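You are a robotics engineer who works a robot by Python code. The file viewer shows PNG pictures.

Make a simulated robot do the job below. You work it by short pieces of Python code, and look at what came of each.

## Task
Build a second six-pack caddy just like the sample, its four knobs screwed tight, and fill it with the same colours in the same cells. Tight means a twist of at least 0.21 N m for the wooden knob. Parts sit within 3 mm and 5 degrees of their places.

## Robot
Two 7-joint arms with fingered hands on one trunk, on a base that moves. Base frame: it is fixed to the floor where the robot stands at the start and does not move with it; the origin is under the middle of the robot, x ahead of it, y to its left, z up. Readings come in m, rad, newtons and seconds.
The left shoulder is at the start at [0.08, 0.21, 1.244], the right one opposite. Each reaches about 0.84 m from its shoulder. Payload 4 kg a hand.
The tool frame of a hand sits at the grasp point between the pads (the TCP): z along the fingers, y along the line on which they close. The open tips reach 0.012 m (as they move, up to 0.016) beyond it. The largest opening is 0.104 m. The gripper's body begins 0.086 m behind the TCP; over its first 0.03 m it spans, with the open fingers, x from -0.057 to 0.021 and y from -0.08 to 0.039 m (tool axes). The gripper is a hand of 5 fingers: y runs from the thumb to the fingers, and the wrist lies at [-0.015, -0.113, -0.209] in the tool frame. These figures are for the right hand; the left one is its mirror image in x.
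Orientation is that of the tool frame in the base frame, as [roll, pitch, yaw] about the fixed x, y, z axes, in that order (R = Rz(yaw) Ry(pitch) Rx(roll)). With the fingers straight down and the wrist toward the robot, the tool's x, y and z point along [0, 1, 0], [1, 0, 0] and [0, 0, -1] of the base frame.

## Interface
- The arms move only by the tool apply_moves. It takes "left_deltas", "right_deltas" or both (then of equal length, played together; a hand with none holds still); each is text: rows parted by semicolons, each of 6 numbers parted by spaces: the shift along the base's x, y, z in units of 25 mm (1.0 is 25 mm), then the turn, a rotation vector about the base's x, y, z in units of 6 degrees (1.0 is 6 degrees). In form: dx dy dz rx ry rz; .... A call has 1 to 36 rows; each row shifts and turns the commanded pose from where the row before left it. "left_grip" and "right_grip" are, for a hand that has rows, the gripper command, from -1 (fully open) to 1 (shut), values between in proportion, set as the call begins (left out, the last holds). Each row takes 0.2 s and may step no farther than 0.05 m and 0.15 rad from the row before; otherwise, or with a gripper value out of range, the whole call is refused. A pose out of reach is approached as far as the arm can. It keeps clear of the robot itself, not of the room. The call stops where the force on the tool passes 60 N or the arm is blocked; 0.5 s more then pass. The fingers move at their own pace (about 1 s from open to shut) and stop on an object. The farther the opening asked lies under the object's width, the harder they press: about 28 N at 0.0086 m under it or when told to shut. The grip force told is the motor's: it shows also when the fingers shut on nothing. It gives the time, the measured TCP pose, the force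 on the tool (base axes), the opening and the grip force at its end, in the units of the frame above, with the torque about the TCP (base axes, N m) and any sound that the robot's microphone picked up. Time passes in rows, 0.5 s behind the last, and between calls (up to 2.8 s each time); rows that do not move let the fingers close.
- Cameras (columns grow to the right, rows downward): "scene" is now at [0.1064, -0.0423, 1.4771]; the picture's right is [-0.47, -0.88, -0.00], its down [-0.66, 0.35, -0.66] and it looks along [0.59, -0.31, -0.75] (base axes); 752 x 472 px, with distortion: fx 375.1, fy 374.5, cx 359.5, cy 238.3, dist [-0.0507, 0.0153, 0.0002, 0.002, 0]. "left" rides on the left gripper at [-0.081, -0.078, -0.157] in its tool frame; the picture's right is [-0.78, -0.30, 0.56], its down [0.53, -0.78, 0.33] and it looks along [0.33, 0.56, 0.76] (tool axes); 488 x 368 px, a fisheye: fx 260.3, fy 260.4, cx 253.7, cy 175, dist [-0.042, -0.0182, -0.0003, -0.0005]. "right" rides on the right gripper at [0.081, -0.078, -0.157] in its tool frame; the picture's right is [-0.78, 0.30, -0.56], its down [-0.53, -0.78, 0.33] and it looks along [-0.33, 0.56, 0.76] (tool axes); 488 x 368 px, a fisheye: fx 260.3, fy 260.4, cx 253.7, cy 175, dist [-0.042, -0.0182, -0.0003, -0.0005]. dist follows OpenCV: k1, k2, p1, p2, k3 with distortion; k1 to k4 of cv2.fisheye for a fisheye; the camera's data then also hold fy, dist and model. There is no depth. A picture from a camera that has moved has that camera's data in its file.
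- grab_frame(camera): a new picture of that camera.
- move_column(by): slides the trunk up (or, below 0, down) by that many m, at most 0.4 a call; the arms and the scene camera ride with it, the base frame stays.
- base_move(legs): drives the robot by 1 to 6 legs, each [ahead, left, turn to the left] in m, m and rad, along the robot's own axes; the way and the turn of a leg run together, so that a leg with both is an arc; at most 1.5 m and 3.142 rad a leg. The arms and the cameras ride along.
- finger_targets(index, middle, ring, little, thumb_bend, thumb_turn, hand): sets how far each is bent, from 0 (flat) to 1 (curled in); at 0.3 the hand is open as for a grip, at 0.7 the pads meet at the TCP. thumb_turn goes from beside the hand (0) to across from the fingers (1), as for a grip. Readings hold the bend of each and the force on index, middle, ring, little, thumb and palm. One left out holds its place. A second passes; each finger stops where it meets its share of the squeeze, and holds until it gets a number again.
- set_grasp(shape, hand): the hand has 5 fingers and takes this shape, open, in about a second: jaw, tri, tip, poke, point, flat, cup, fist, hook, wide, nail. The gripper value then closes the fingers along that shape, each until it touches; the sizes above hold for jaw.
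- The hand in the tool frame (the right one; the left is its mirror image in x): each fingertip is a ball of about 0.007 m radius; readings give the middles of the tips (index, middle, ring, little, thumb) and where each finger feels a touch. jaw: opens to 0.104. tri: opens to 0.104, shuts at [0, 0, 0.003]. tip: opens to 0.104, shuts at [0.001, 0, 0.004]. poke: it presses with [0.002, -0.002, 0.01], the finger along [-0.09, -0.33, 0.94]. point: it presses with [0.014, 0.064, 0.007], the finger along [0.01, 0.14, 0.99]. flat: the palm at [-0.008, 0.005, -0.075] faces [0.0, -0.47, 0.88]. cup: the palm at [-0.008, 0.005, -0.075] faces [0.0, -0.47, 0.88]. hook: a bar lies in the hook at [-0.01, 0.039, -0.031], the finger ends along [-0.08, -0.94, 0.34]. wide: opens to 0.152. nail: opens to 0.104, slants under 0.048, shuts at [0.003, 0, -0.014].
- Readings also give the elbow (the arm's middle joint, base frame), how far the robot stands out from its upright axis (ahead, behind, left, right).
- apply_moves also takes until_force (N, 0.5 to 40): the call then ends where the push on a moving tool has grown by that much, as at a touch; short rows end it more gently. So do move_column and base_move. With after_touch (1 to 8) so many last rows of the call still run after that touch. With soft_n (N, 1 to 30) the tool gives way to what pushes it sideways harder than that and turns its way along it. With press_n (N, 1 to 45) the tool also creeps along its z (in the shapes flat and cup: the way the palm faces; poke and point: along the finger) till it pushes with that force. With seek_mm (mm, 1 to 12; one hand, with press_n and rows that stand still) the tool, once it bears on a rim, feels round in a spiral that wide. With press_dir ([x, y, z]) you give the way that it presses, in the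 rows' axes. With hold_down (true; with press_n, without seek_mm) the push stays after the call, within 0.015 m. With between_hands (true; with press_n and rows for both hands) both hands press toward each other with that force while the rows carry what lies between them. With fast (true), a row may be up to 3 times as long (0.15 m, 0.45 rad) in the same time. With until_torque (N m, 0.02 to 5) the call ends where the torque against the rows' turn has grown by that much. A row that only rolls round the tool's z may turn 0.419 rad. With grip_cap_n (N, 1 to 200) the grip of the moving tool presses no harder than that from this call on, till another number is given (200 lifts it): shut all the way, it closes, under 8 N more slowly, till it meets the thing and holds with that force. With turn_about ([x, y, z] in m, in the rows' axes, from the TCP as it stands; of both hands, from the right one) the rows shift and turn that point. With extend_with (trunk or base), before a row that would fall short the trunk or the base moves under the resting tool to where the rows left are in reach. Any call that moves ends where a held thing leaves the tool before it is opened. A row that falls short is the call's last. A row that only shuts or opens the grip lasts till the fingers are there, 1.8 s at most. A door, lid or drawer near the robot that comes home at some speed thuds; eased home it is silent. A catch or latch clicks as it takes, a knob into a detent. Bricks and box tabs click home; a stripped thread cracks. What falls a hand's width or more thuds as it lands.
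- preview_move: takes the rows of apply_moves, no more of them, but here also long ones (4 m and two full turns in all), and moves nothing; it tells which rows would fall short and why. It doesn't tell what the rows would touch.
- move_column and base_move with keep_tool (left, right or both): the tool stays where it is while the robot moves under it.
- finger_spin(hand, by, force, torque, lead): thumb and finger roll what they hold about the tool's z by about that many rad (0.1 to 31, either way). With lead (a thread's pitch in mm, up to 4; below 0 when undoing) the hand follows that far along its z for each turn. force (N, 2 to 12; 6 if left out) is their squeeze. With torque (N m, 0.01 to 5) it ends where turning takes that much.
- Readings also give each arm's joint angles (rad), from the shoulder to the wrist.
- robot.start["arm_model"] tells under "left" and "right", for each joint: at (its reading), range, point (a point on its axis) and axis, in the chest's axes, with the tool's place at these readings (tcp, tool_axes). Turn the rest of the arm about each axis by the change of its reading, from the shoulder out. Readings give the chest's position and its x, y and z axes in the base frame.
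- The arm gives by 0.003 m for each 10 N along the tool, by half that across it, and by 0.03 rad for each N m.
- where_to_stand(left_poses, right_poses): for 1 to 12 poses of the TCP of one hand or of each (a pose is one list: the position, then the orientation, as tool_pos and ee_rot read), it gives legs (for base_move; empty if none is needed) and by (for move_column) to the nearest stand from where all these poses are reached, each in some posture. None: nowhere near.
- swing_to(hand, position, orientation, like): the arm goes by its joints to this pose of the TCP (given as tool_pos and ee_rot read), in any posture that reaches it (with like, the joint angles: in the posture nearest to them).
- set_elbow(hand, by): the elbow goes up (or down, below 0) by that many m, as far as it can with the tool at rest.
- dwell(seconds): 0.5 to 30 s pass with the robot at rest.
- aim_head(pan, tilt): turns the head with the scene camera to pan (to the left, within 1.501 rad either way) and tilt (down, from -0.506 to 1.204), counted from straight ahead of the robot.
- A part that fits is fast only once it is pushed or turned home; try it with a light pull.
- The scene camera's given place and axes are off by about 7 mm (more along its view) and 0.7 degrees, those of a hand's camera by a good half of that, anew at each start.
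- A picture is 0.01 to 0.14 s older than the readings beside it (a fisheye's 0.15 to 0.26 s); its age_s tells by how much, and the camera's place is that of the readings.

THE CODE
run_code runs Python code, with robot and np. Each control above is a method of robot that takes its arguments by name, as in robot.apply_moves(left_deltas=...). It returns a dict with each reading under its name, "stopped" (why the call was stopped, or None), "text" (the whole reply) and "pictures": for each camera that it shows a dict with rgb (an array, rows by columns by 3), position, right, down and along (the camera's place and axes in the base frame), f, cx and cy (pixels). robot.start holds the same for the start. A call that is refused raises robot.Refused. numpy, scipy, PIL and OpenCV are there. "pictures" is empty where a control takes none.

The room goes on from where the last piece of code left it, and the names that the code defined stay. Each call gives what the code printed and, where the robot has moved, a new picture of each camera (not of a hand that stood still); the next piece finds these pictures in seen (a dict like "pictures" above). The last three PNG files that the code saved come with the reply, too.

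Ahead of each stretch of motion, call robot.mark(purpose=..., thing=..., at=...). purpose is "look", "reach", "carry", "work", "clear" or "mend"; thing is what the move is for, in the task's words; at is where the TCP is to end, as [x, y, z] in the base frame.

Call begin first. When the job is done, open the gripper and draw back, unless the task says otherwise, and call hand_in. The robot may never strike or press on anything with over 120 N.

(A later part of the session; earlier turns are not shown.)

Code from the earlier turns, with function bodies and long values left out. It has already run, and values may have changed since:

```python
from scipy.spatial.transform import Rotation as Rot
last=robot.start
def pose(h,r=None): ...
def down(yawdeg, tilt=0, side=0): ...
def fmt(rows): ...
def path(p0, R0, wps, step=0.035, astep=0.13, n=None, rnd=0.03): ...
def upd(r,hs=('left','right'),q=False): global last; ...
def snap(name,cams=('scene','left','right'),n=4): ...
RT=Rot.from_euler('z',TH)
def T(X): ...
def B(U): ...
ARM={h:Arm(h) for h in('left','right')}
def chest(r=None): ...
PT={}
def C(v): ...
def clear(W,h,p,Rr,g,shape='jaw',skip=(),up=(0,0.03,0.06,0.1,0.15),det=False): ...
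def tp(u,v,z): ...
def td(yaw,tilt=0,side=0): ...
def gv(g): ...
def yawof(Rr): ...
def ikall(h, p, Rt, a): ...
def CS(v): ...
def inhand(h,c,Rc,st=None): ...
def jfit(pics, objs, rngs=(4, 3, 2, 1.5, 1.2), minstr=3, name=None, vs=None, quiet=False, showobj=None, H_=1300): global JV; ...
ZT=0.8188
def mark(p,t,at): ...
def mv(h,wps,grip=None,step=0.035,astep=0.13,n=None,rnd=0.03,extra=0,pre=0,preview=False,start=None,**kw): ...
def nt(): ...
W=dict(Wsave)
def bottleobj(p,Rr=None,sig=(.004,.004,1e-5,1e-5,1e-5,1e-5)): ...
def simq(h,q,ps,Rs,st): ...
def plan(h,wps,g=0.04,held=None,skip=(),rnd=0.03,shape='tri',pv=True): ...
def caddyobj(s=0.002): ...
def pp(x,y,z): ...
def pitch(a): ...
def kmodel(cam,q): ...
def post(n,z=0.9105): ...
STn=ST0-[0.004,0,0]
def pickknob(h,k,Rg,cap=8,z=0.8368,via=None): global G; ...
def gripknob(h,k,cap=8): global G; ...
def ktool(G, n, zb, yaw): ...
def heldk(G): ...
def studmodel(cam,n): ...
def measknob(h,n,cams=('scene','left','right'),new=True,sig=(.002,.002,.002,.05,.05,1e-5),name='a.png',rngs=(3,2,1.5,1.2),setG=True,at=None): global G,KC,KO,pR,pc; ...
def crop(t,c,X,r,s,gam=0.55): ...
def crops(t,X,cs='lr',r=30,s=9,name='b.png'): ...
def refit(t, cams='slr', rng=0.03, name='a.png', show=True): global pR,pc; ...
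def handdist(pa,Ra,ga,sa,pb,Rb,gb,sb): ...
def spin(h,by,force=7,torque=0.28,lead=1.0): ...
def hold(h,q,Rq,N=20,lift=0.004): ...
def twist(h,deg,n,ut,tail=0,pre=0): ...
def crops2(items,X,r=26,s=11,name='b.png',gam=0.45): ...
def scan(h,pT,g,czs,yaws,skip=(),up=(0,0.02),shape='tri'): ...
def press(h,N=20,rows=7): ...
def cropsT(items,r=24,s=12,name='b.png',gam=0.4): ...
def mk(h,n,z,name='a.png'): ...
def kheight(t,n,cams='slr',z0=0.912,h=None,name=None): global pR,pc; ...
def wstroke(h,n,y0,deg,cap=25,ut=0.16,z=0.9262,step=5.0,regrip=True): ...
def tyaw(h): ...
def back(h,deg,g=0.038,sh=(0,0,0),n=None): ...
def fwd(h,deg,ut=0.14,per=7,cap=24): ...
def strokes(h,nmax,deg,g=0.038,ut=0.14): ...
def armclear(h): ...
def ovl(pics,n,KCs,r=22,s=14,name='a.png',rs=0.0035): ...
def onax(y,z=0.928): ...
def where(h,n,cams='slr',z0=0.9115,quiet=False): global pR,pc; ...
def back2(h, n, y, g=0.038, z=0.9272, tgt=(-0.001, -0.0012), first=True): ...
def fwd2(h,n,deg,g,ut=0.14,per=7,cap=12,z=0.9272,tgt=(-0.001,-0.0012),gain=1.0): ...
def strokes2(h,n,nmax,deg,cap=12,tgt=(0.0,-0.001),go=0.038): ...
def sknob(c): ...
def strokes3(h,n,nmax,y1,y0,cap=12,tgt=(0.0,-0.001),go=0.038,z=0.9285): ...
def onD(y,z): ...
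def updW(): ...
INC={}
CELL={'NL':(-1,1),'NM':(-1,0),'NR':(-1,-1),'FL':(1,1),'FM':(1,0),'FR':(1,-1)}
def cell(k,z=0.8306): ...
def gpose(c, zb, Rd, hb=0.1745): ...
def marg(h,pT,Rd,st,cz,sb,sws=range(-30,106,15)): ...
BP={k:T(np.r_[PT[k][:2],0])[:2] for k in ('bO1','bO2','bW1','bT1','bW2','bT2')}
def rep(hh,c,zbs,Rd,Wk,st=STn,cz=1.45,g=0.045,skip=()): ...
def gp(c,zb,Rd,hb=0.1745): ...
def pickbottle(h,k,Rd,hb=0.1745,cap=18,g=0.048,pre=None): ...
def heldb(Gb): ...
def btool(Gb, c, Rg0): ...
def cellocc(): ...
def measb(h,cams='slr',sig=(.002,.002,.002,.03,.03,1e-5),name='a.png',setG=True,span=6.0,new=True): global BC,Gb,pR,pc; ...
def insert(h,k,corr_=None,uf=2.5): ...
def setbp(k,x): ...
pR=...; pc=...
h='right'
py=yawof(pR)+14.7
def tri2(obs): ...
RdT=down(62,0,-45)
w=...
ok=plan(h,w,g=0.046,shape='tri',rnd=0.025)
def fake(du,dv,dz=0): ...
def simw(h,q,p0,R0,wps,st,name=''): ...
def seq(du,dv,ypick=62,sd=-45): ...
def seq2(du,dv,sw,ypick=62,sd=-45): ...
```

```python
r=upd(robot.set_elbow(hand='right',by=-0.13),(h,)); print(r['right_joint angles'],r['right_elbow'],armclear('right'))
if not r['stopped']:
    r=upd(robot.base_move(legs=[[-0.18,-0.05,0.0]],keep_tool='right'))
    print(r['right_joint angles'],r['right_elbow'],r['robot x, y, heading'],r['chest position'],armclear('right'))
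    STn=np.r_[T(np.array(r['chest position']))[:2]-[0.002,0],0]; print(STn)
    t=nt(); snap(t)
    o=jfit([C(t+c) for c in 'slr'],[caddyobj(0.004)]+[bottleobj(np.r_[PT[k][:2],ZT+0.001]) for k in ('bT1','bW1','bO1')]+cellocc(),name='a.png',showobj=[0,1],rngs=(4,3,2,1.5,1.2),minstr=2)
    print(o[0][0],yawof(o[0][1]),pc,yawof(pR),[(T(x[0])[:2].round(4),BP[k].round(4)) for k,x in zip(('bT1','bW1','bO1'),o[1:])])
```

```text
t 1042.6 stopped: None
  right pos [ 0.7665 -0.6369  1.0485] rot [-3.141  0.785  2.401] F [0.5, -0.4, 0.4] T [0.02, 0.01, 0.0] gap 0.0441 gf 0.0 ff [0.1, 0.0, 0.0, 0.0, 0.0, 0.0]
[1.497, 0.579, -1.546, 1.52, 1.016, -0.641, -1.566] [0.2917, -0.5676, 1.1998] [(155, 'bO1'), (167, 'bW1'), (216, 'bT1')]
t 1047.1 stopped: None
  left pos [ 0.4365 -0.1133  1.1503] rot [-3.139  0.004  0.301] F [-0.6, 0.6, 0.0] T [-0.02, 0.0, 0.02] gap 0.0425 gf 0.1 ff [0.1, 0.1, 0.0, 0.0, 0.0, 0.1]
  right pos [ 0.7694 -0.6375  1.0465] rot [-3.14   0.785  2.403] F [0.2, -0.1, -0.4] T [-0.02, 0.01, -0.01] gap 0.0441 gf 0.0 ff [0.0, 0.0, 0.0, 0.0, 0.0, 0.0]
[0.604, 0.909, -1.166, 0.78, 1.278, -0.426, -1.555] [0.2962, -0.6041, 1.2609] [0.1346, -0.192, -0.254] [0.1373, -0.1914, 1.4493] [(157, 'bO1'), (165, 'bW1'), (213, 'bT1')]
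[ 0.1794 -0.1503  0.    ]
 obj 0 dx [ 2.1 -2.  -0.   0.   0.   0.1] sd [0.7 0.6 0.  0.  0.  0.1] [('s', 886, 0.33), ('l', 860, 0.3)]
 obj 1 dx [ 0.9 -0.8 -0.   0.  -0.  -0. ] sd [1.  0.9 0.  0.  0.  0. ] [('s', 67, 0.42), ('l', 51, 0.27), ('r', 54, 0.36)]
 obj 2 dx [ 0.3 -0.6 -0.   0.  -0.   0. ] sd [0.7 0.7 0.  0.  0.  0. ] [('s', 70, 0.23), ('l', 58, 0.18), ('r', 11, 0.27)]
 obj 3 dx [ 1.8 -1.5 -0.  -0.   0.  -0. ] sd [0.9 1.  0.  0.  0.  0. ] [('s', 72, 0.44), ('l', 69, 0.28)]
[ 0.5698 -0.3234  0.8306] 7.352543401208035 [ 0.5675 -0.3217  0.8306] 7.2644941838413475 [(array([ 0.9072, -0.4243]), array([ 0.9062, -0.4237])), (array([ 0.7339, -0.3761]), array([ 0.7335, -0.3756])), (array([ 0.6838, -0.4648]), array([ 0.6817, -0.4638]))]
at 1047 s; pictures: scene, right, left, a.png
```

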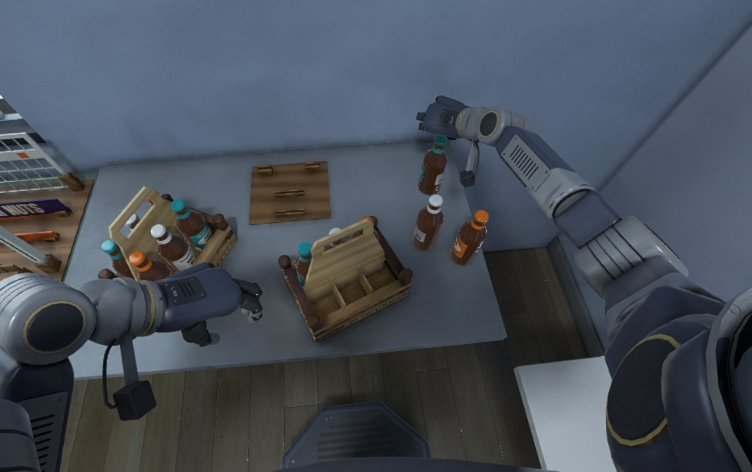

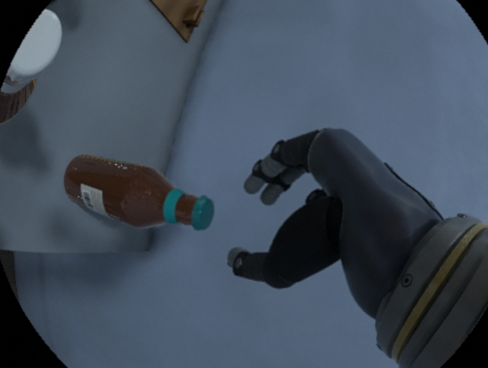

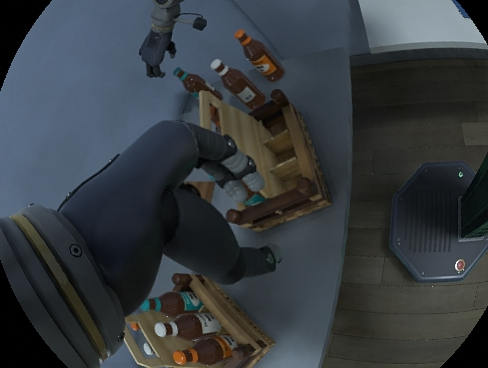

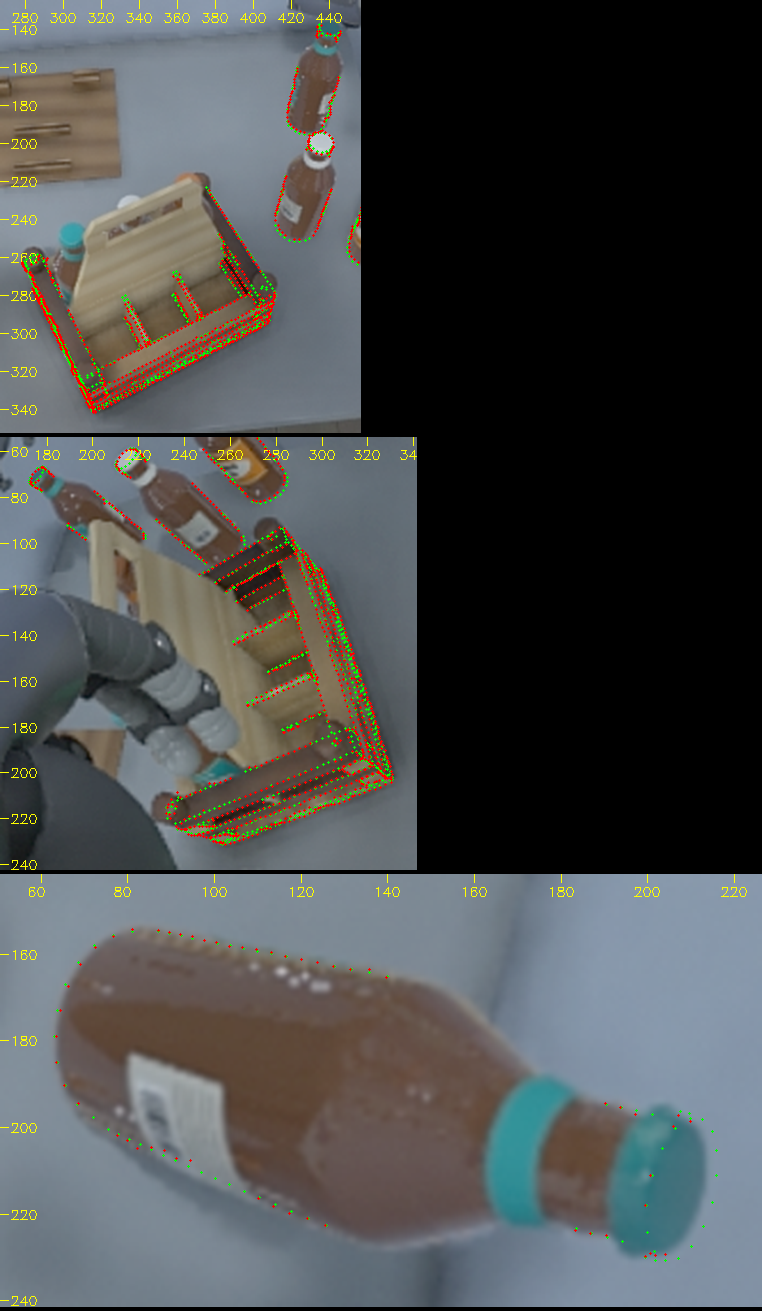

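```python
pc,pR=o[0]; updW()
for k,x in zip(('bT1','bW1','bO1'),o[1:]): setbp(k,x[0])
ok=pickbottle(h,'bT1',RdT,hb=0.1725,g=0.046)
if ok:
    Gb=inhand(h,np.r_[PT['bT1'][:2],ZT+0.001],Rot.identity()); py=yawof(pR)+14.7
    t=measb(h,cams='slr',sig=(.0015,.0015,.001,.02,.02,1e-5),span=0,setG=False)
```

```text
hand clear [(6, 'bT1', 6), (33, 'bW1', 6), (41, 'bO1', 6), (120, 'kD', 4)] of 7
arm clear [(106, 'bO1'), (117, 'bW1'), (177, 'bT1')] end q [ 0.49  0.86 -1.03  0.56  1.56 -0.37 -1.96] elbow [ 0.45 -0.48  1.25]
2 every row is in reach
t 1048.9 stopped: None
  right pos [ 0.7678 -0.6382  0.9959] rot [-3.141  0.782  2.394] F [-0.5, -0.3, 0.8] T [0.02, -0.03, 0.02] gap 0.046 gf 0.1 ff [0.0, 0.1, 0.0, 0.0, 0.0, 0.0]
neck in tool [-0.001  -0.0002  0.0061]
t 1050.6 stopped: None
  right pos [ 0.7678 -0.638   0.9962] rot [-3.141  0.782  2.394] F [-0.4, 0.0, 0.6] T [0.01, -0.01, -0.01] gap 0.0213 gf 12.9 ff [5.4, 3.9, 0.1, 0.1, 8.7, 0.0]
[[0.0081, 0.0118, 0.0055], [-0.0073, 0.0109, 0.0036], None, None, [-0.0001, -0.0151, 0.0044]] [[0.0094, 0.0173, 0.0047], [-0.0091, 0.0162, 0.0042], [0.0002, -0.0202, 0.0034]]
 obj 0 dx [-0.  -1.5  0.4  0.2 -0.6 -0. ] sd [1.2 0.8 0.8 0.2 0.5 0. ] [('s', 41, 0.43), ('l', 27, 0.12), ('r', 50, 0.29)]
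 obj 1 dx [ 0.   0.5 -0.   0.   0.   0.1] sd [0.7 0.7 0.  0.  0.  0.1] [('s', 892, 0.33), ('l', 856, 0.28)]
bottom in plate [ 0.1593 -0.342 ] z 0.8202 lean (plate x,y deg) [-0.7 -0.1] neck in tool [-0.0024 -0.0016  0.0037] plate [ 0.5697 -0.3228  0.8306] 7.41
at 1051 s; pictures: scene, right, a.png
```

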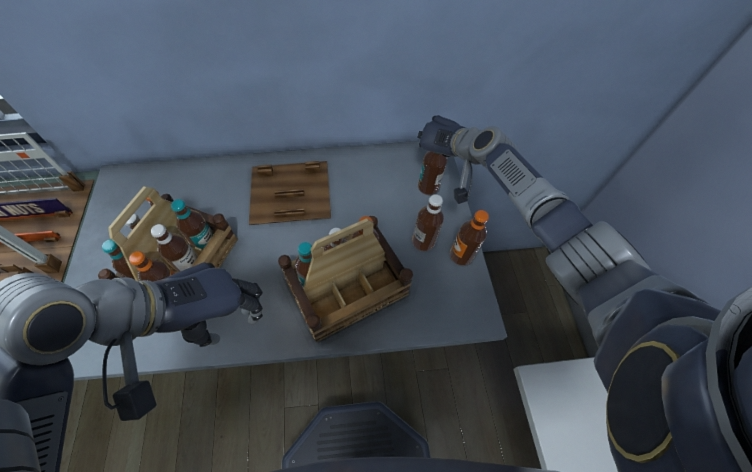

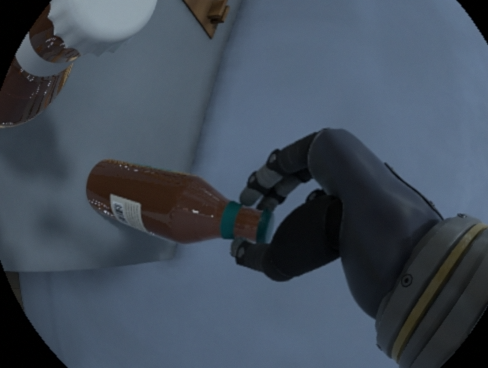

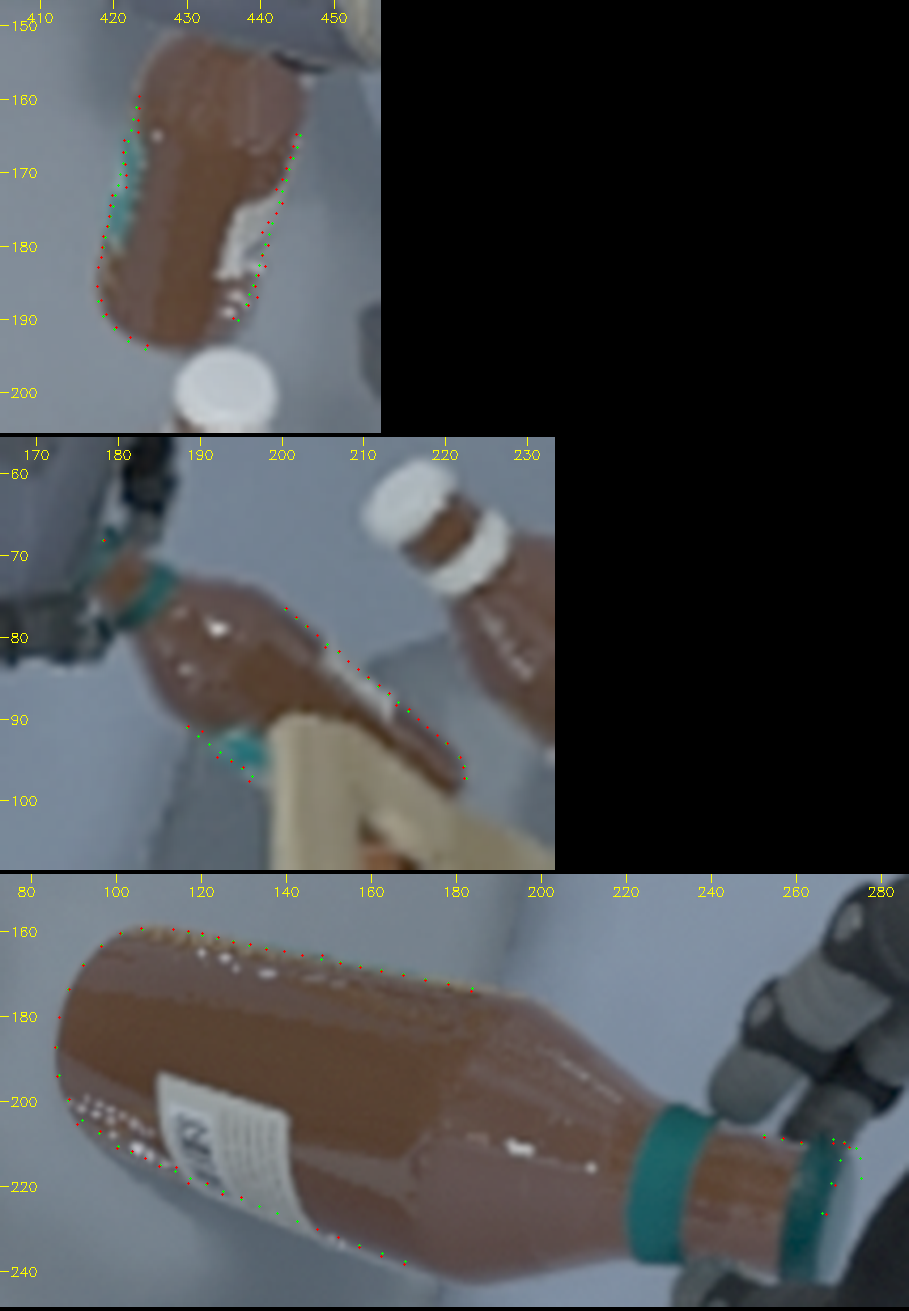

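```python
py=yawof(pR)+14.7; Rc_=td(py+105,0,-45)
mark('carry','teal bottle',btool(Gb,cell('NR'),Rc_)[0])
p,R_=pose(h)
r=mv(h,[(p+[0,0,0.03],R_)],step=0.01,extra=1)
print(r.get('right_touch'),np.round(r[h+'_fingertips'],4)[[0,1,4]].tolist())
t=measb(h,cams='slr',sig=(.0012,.0012,.0015,.03,.03,1e-5),span=9)
```

```text
t 1051.9 stopped: None
  right pos [ 0.7695 -0.6381  1.0263] rot [-3.137  0.781  2.397] F [-0.3, 0.4, -4.8] T [0.02, 0.01, 0.0] gap 0.0182 gf 18.6 ff [9.0, 8.1, 0.0, 0.0, 16.9, 0.1]
[[0.0081, 0.0118, 0.0064], [-0.0072, 0.0106, 0.0024], None, None, [0.0005, -0.0143, 0.0044]] [[0.0094, 0.0154, 0.0037], [-0.0083, 0.0149, 0.0035], [-0.0001, -0.0196, 0.0029]]
coarse [(1507.3, -2.1, -1.8), (1496.6, -2.1, -2.4), (1484.6, -2.1, -2.1), (1481.9, -1.8, -1.2)]
 obj 0 dx [-0.2 -1.   1.1  0.9  0.1 -0. ] sd [1.  0.7 0.8 0.2 0.4 0. ] [('s', 45, 0.35), ('l', 34, 0.2), ('r', 53, 0.22)]
 obj 1 dx [ 0.1 -0.3 -0.   0.   0.   0.1] sd [0.7 0.7 0.  0.  0.  0.1] [('s', 881, 0.34), ('l', 851, 0.29)]
bottom in plate [ 0.1625 -0.3464] z 0.8511 lean (plate x,y deg) [-1.4  1.4] neck in tool [-0.0024 -0.0013  0.0028] plate [ 0.5699 -0.3232  0.8306] 7.49
at 1052 s; pictures: scene, right, a.png
```

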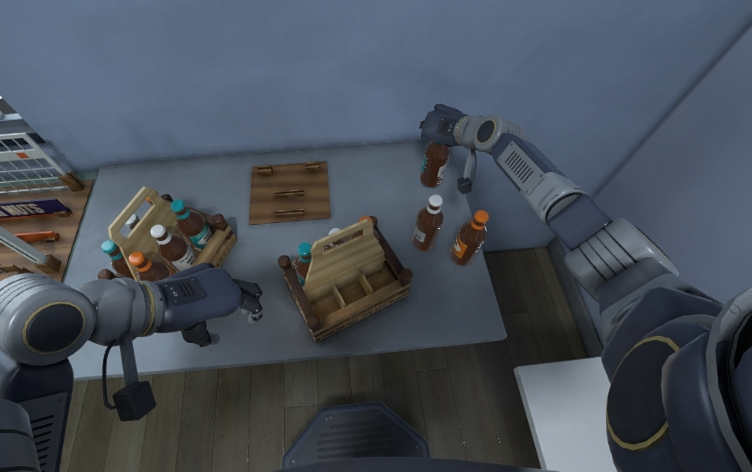

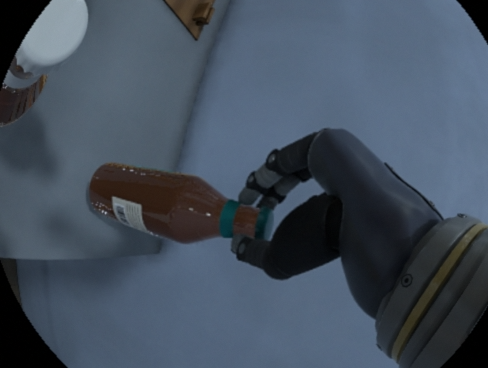

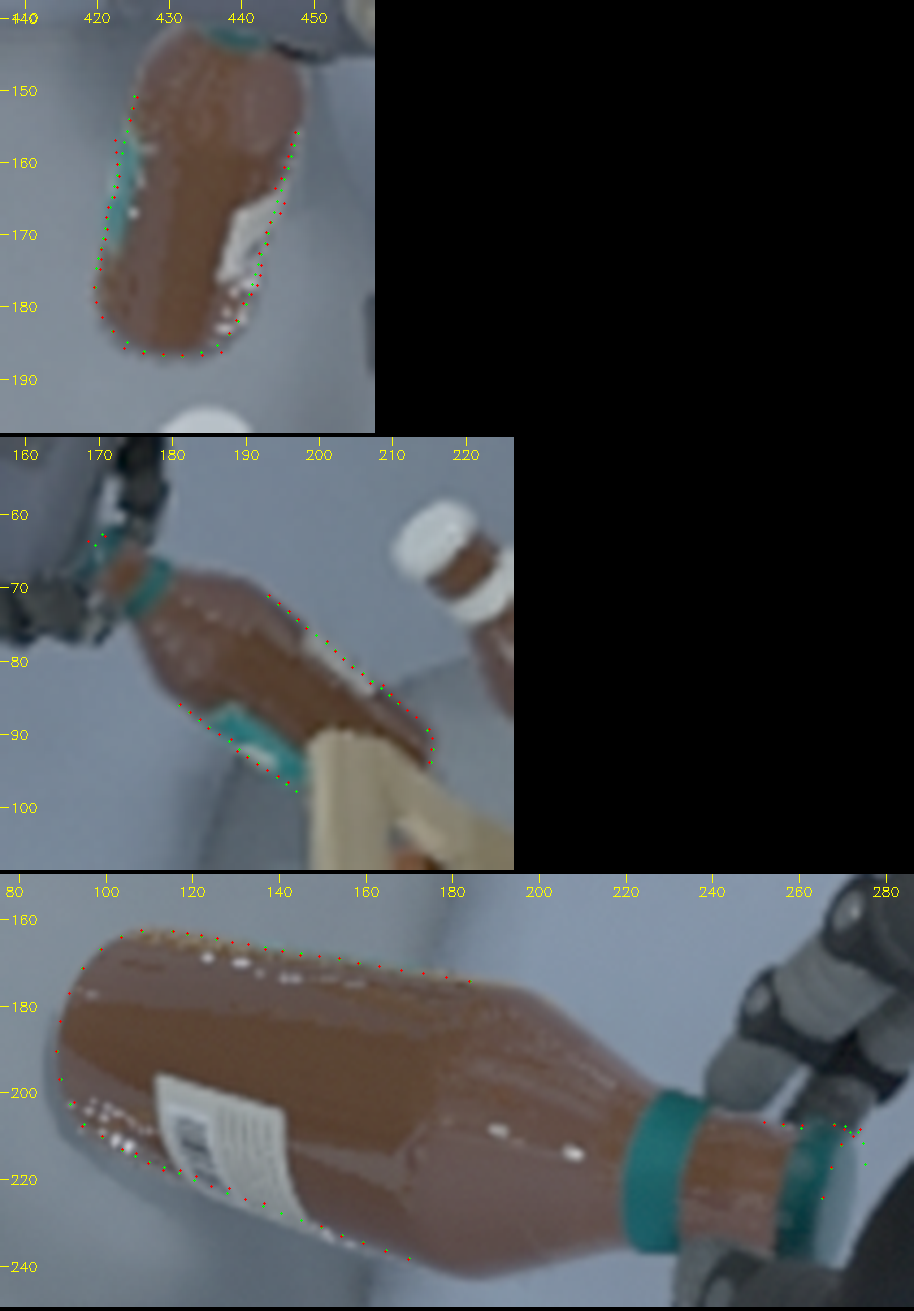

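```python
p,R_=pose(h)
w=[(p+[0,0,0.03]+B(np.array([-0.01,0.01,0]))-B(np.zeros(3)),R_),btool(Gb,tp(0.83,-0.32,0.955),td(82,0,-45)),btool(Gb,pp(0.06,-0.152,0.96),td(100,0,-45)),btool(Gb,pp(-0.05,-0.152,0.96),td(120,0,-45)),btool(Gb,pp(-0.052,-0.075,0.952),Rc_)]
ok=plan(h,w,g=0.02,shape='tri',held=heldb(Gb),rnd=0.025)
print(handdist(*pose('left'),0.042,'tri',*w[-1],0.02,'tri'))
```

```text
hand clear [(56, 'chandle', 44), (62, 'bW1', 0), (68, 'bO1', 0), (110, 'bcFR', 27)] of 45
held clear [(16, 'kD', 44), (20, 'chandle', 43), (23, 'kC', 23), (29, 'bW1', 29)]
arm clear [(138, 'bO1'), (147, 'bW1'), (218, 'chandle')] end q [ 1.23  0.78 -1.54  1.73  1.62 -1.25 -2.13] elbow [ 0.31 -0.56  1.24]
15 every row is in reach
189
at 1052 s; pictures: scene
```

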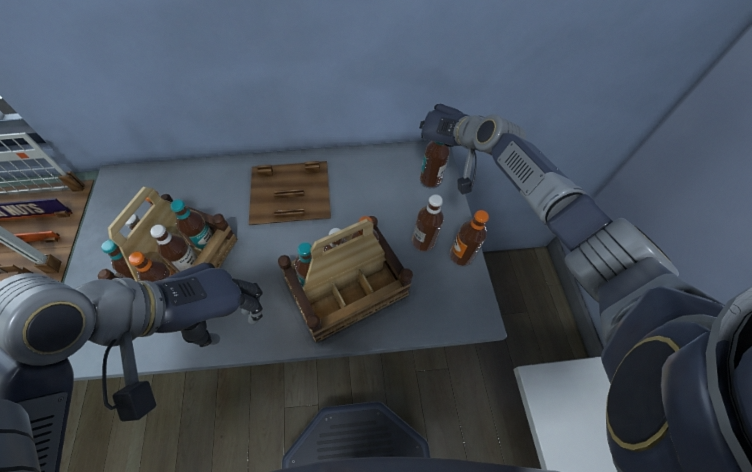

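```python
if ok:
    r=mv(h,w,step=0.026,astep=0.1,rnd=0.025,extra=1)
    print(r['right_joint angles'],r['right_elbow'],r.get('right_touch'),np.round(r[h+'_fingertips'],4)[[0,1,4]].tolist(),[l for l in r['text'].split('\n') if 'reach' in l])
    t=measb(h,cams='slr',sig=(.0012,.0012,.0015,.03,.03,1e-5),span=4)
```

```text
t 1056.6 stopped: None
  right pos [ 0.5222 -0.4033  1.129 ] rot [-3.135  0.747 -2.746] F [-0.9, -1.0, -4.7] T [-0.02, -0.01, -0.02] gap 0.0175 gf 18.1 ff [9.4, 7.2, 0.0, 0.0, 15.8, 0.0]
[1.232, 0.771, -1.538, 1.747, 1.611, -1.251, -2.122] [0.155, -0.6234, 1.2351] [[0.0074, 0.0129, 0.0059], [-0.0073, 0.0116, 0.0036], None, None, [0.001, -0.0141, 0.004]] [[0.0094, 0.0154, 0.0037], [-0.0083, 0.0149, 0.0035], [0.0015, -0.0187, 0.0033]] []
coarse [(1383.0, 1.4, 0.2), (1379.7, 1.1, 0.2), (1375.9, 0.8, 0.2), (1365.3, 1.1, -0.1)]
 obj 0 dx [-0.8 -0.5 -1.4 -0.8 -0.  -0. ] sd [0.9 0.6 0.5 0.2 0.4 0. ] [('s', 41, 0.56), ('l', 48, 0.37), ('r', 49, 0.34)]
 obj 1 dx [-1.6  1.   0.  -0.   0.  -0. ] sd [0.7 0.6 0.  0.  0.  0.1] [('s', 847, 0.34), ('l', 830, 0.29), ('r', 821, 0.32)]
bottom in plate [-0.0501 -0.0722] z 0.9522 lean (plate x,y deg) [-0.7 -1.1] neck in tool [-0.0013 -0.0022  0.0037] plate [ 0.5682 -0.3223  0.8306] 7.44
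at 1057 s; pictures: scene, right, a.png
```

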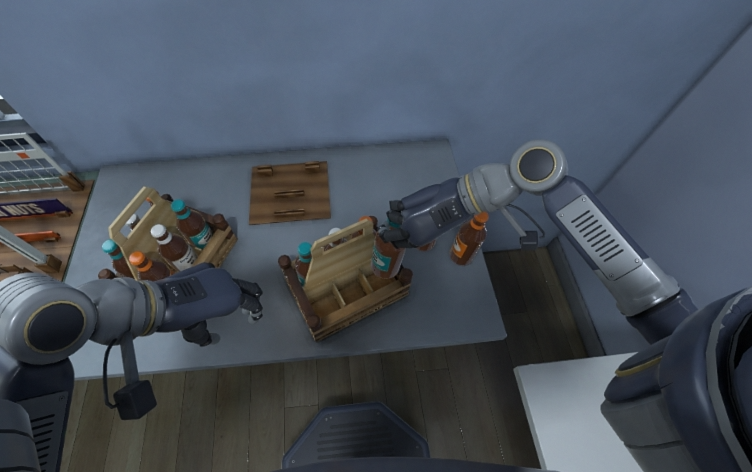

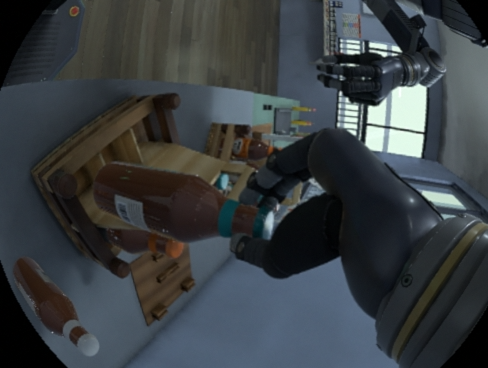

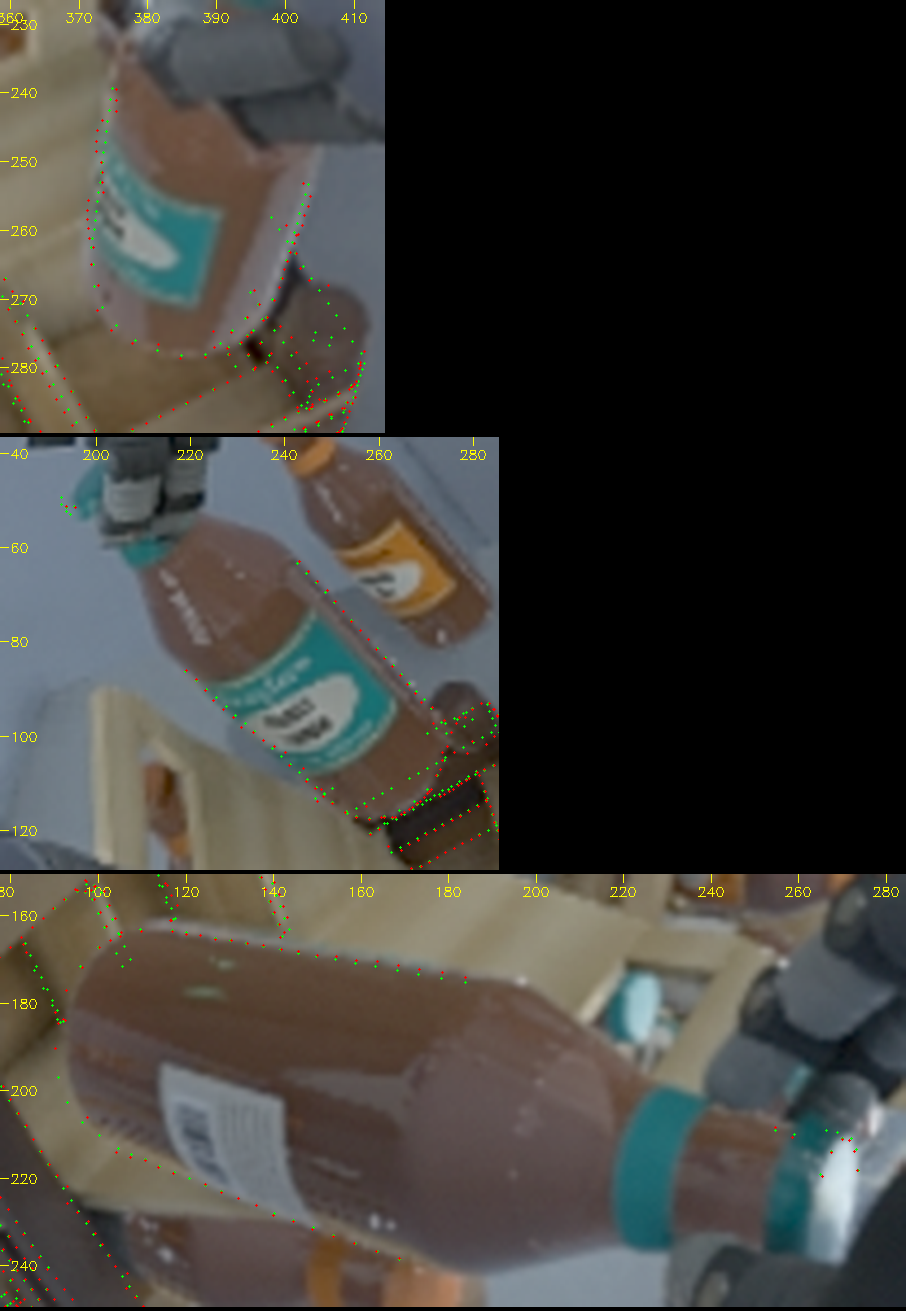

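```python
def overcell(h,k,zb,g=0.04,cams='slr'):
    p,R_=pose(h); sx,sy=CELL[k]
    tg=btool(Gb,pp(sx*0.036,sy*0.068,zb),R_); mid=btool(Gb,pp(sx*0.039,sy*0.068,zb+0.02 if BC[0][2]>zb+0.025 else (zb+BC[0][2])/2),R_)
    ok=plan(h,[mid,tg],g=0.02,shape='tri',held=heldb(Gb),rnd=0.008)
    fin=btool(Gb,cell(k),R_); d=clear(W,h,T(fin[0]),RT.inv()*fin[1],g,'tri',det=True,up=(0,0.03,0.06)); print('at floor',d)
    ok=ok and mv(h,[mid,tg,fin],preview=True,rnd=0.008)
    if ok and d[0][0]>=8:
        r=mv(h,[mid,tg],step=0.011,astep=0.03,extra=1,rnd=0.008)
        measb(h,cams=cams,sig=(.001,.001,.001,.015,.015,1e-5),span=0); return True
    return False
ok=overcell(h,'NR',0.919)
```

```text
hand clear [(25, 'chandle', 4), (84, 'bcFR', 4), (97, 'bcFM', 4), (135, 'bcFL', 4)] of 5
held clear [(4, 'chandle', 4), (11, 'kD', 1), (12, 'bcFR', 4), (12, 'cp8', 4)]
arm clear [(220, 'chandle'), (232, 'bO1'), (248, 'bW1')] end q [ 1.16  0.74 -1.56  1.65  1.57 -1.19 -2.16] elbow [ 0.32 -0.55  1.23]
2 every row is in reach
at floor [(17, 'chandle'), (47, 'bcFR'), (57, 'bcFM'), (57, 'kD')]
5 every row is in reach
t 1058.0 stopped: None
  right pos [ 0.537  -0.3947  1.0947] rot [-3.124  0.735 -2.737] F [0.1, 0.1, -4.9] T [0.03, 0.02, 0.04] gap 0.0175 gf 18.0 ff [9.1, 8.0, 0.0, 0.0, 16.1, 0.0]
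 obj 0 dx [-0.4 -0.3 -0.2 -0.5  0.   0. ] sd [0.8 0.6 0.5 0.2 0.3 0. ] [('s', 36, 0.29), ('l', 47, 0.59), ('r', 47, 0.38)]
 obj 1 dx [ 0.1  0.4  0.  -0.   0.   0. ] sd [0.7 0.6 0.  0.  0.  0.1] [('s', 852, 0.35), ('l', 814, 0.29), ('r', 813, 0.36)]
bottom in plate [-0.0348 -0.0694] z 0.9177 lean (plate x,y deg) [-0.5 -0.2] neck in tool [-0.0012 -0.0027  0.0038] plate [ 0.5683 -0.322   0.8306] 7.45
at 1059 s; pictures: scene, right, a.png
```

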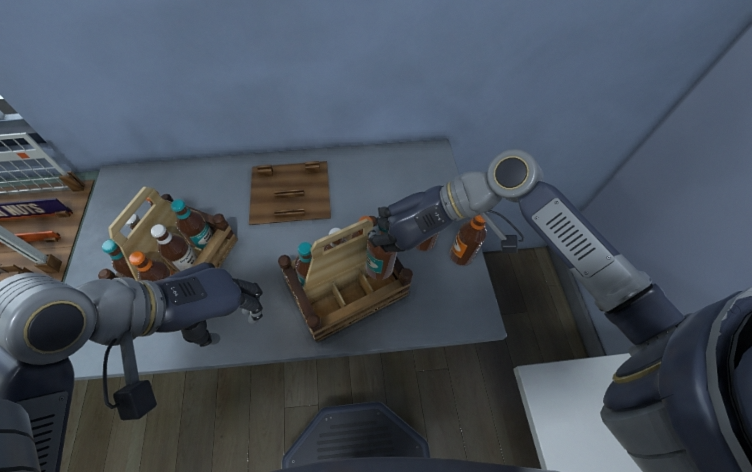

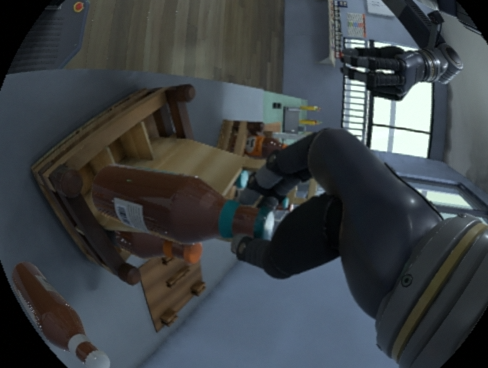

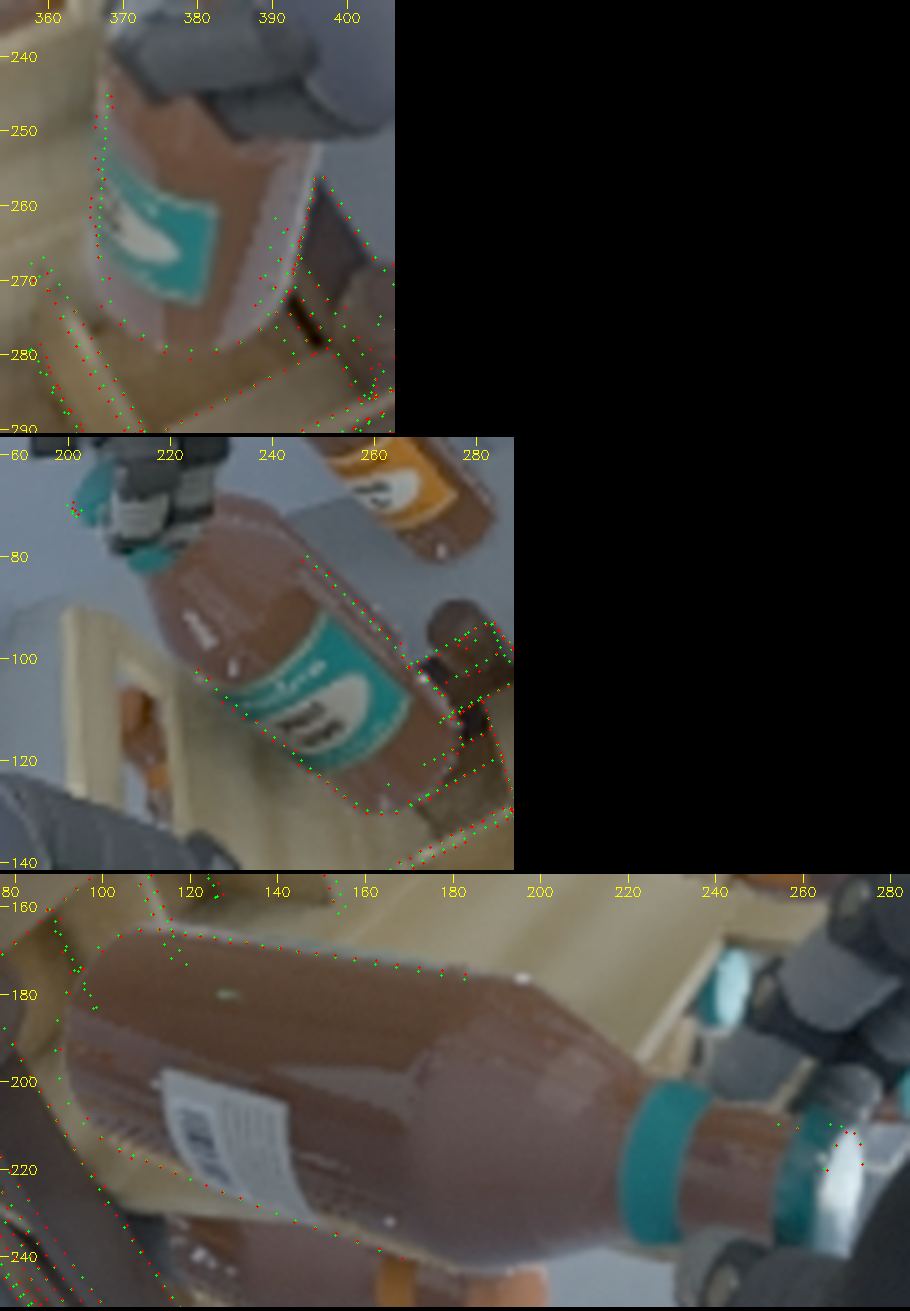

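```python
rest=insert(h,'NR',corr_=(0.0,0.0006))
```

```text
t 1063.7 stopped: stopped in row 20 (right hand): the force on the tool changed by as much as was asked; the commanded pose now lies on the row's line, as far along as the tool got
  right pos [ 0.5385 -0.3935  1.0093] rot [-3.129  0.732 -2.742] F [0.2, -0.2, -2.7] T [0.02, 0.04, 0.02] gap 0.0175 gf 17.9 ff [9.9, 7.3, 0.1, 0.0, 15.9, 0.0]
went 0.0854 of 0.0871 [[0.0085, 0.0121, 0.0063], [-0.0078, 0.011, 0.0031], None, None, [-0.0004, -0.014, 0.0049]] []
at 1064 s; pictures: scene, right
```

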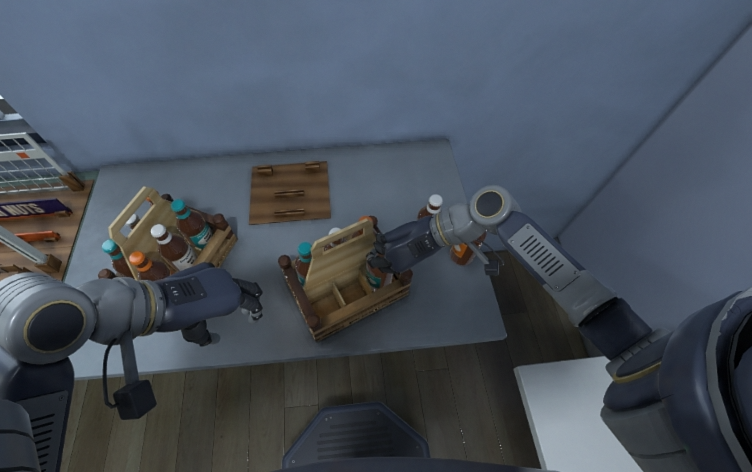

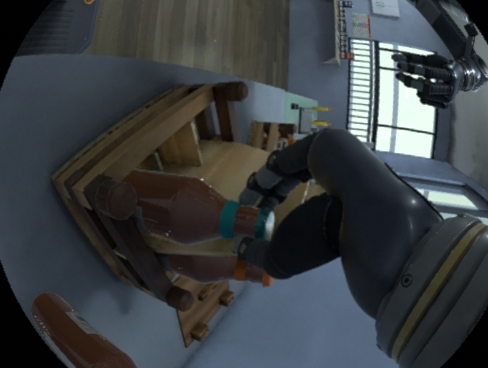

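```python
def release_to(h,k,col,nb,Rp,hb=0.1725,via=()):
    p,R_=pose(h); INC[k]=col; updW()
    hv=gp(BP[nb],ZT+0.045,Rp,hb)
    w=[(p+[0,0,0.045]+pR.apply([-0.008,0,0]),R_)]+list(via)+[(hv[0]+[0,0,0.015],hv[1]),hv]
    ok=plan(h,w,g=0.044,shape='tri',rnd=0.02)
    return ok,w
RdW=down(100,0,-45)
ok,w=release_to(h,'NR','teal','bW1',RdW,via=[(pp(-0.05,-0.16,1.07),td(112,0,-44))])
if ok:
    mark('clear','teal bottle',w[0][0])
    r=upd(robot.apply_moves(right_deltas=fmt([np.zeros(6)]),right_grip=gv(0.044)),(h,))
```

```text
hand clear [(4, 'bcNR', 0), (17, 'chandle', 0), (20, 'bW1', 25), (47, 'bcFR', 0)] of 26
arm clear [(151, 'bO1'), (172, 'chandle'), (174, 'bW1')] end q [ 1.16  0.71 -1.39  1.25  1.63 -0.97 -2.32] elbow [ 0.32 -0.54  1.22]
9 every row is in reach
t 1065.8 stopped: None
  right pos [ 0.5387 -0.3942  1.009 ] rot [-3.126  0.735 -2.738] F [0.8, -0.5, 0.0] T [-0.04, -0.01, -0.01] gap 0.0432 gf 0.2 ff [0.0, 0.0, 0.0, 0.0, 0.1, 0.0]
at 1066 s; pictures: scene, right
```

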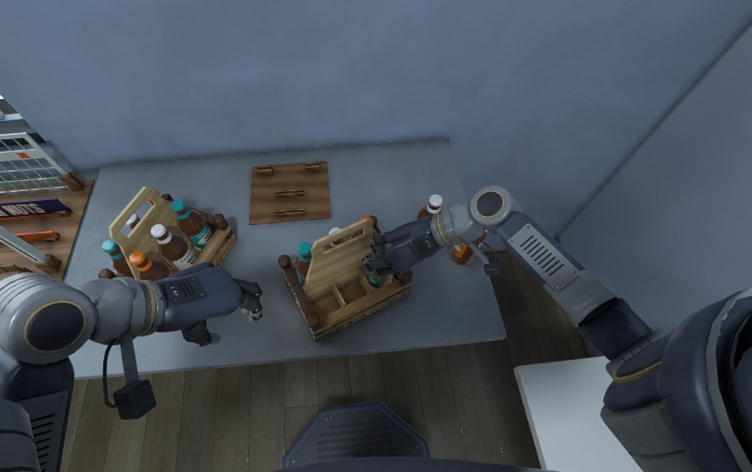

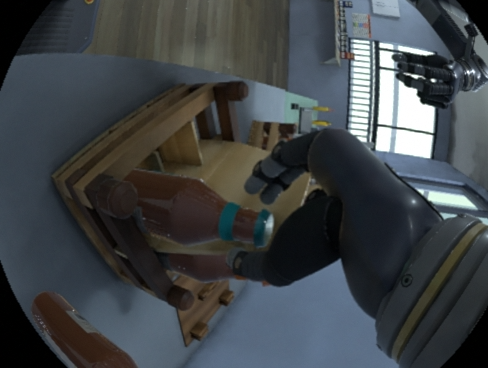

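```python
def goto_pick(h,k,Rp,w,prev,hb=0.1725):
    global pc,pR,Gb
    mark('reach',{'W':'white','O':'orange','T':'teal'}[k[1]]+' bottle',gp(BP[k],ZT,Rp,hb)[0])
    r=mv(h,w,rnd=0.02,step=0.03)
    if r['stopped'] or 'out of reach' in r['text']: print('unusual'); return False
    t=nt(); snap(t)
    o=jfit([C(t+c) for c in 'slr'],[caddyobj(0.002),bottleobj(np.r_[PT[k][:2],ZT+0.001]),bottleobj(cell(prev),sig=(.003,.003,.002,.01,.01,1e-5))],name='a.png',showobj=[1,2],rngs=(3,2,1.5,1.2),minstr=2)
    pc,pR=o[0]; updW(); print(pc,yawof(pR),T(o[1][0]),BP[k],prev,pR.inv().apply(o[2][0]-pc).round(4))
    if np.linalg.norm(T(o[1][0])[:2]-BP[k])>0.005: return False
    setbp(k,o[1][0])
    ok=pickbottle(h,k,Rp,hb=hb,g=0.044)
    if ok: Gb=inhand(h,np.r_[PT[k][:2],ZT+0.001],Rot.identity())
    return ok
ok=goto_pick(h,'bW1',RdW,w,'NR')
if ok:
    py=yawof(pR)+14.7; Rc_=td(py+88,0,-45); p,R_=pose(h)
    w=[(p+[0,0,0.09],R_),btool(Gb,pp(-0.06,-0.19,0.955),td(104,0,-45)),btool(Gb,pp(-0.125,-0.10,0.955),Rc_),btool(Gb,pp(-0.12,-0.01,0.935),Rc_),btool(Gb,pp(-0.065,0.002,0.925),Rc_)]
    ok=plan(h,w,g=0.02,shape='tri',held=heldb(Gb),rnd=0.025); print(handdist(*pose('left'),0.042,'tri',*w[-1],0.02,'tri'))
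```

```text
t 1068.1 stopped: None
  right pos [ 0.6123 -0.5482  1.0382] rot [3.139 0.785 3.059] F [0.0, 0.1, 0.8] T [-0.01, 0.03, -0.02] gap 0.0432 gf 0.0 ff [0.0, 0.0, 0.1, 0.1, 0.1, 0.0]
 obj 0 dx [ 1.5  0.1 -0.   0.   0.   0.2] sd [0.7 0.7 0.  0.  0.  0.1] [('s', 937, 0.36), ('l', 834, 0.31), ('r', 494, 0.4)]
 obj 1 dx [ 2.6 -0.9  0.  -0.  -0.   0. ] sd [0.8 0.7 0.  0.  0.  0. ] [('s', 45, 0.16), ('l', 49, 0.31), ('r', 61, 0.49)]
 obj 2 dx [ 0.5 -2.2 -0.8 -0.2  0.4 -0. ] sd [0.9 1.  0.4 0.3 0.3 0. ] [('s', 53, 0.35), ('l', 43, 0.24), ('r', 38, 0.44)]
[ 0.5698 -0.3217  0.8306] 7.621991909023405 [ 0.7367 -0.3763  0.8198] [ 0.7339 -0.3761] NR [-0.0365 -0.0702 -0.0008]
hand clear [(5, 'bW1', 5), (29, 'bO1', 5), (71, 'kD', 5), (74, 'kC', 5)] of 6
arm clear [(116, 'bO1'), (177, 'bW1'), (244, 'bcNR')] end q [ 1.09  0.66 -1.35  1.1   1.67 -0.95 -2.47] elbow [ 0.32 -0.53  1.21]
2 every row is in reach
t 1069.3 stopped: None
  right pos [ 0.6156 -0.5506  0.9919] rot [3.139 0.785 3.059] F [-0.1, 0.2, -0.3] T [-0.01, -0.01, -0.02] gap 0.0432 gf 0.0 ff [0.1, 0.0, 0.0, 0.0, 0.0, 0.0]
neck in tool [-0.001   0.001   0.0005]
t 1070.6 stopped: None
  right pos [ 0.6156 -0.5503  0.9921] rot [3.139 0.785 3.059] F [0.3, -0.6, 0.8] T [0.01, 0.02, 0.02] gap 0.0195 gf 17.7 ff [6.0, 3.6, 0.0, 0.0, 8.8, 0.1]
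[[0.0086, 0.0137, 0.0048], [-0.0065, 0.0104, 0.0038], None, None, [-0.0001, -0.014, 0.0026]] [[0.0094, 0.0176, 0.0041], [-0.0092, 0.0148, 0.0038], [0.0003, -0.0184, 0.0029]]
hand clear [(31, 'bO1', 0), (46, 'chandle', 44), (74, 'kD', 0), (78, 'kC', 0)] of 45
held clear [(15, 'kD', 30), (18, 'bcNR', 44), (30, 'cp4', 44), (32, 'cp5', 44)]
arm clear [(113, 'bO1'), (225, 'chandle'), (242, 'bcNR')] end q [ 1.65  0.44 -2.04  1.98  1.04 -1.   -1.83] elbow [ 0.23 -0.49  1.18]
15 every row is in reach
118
at 1071 s; pictures: scene, right, a.png
```

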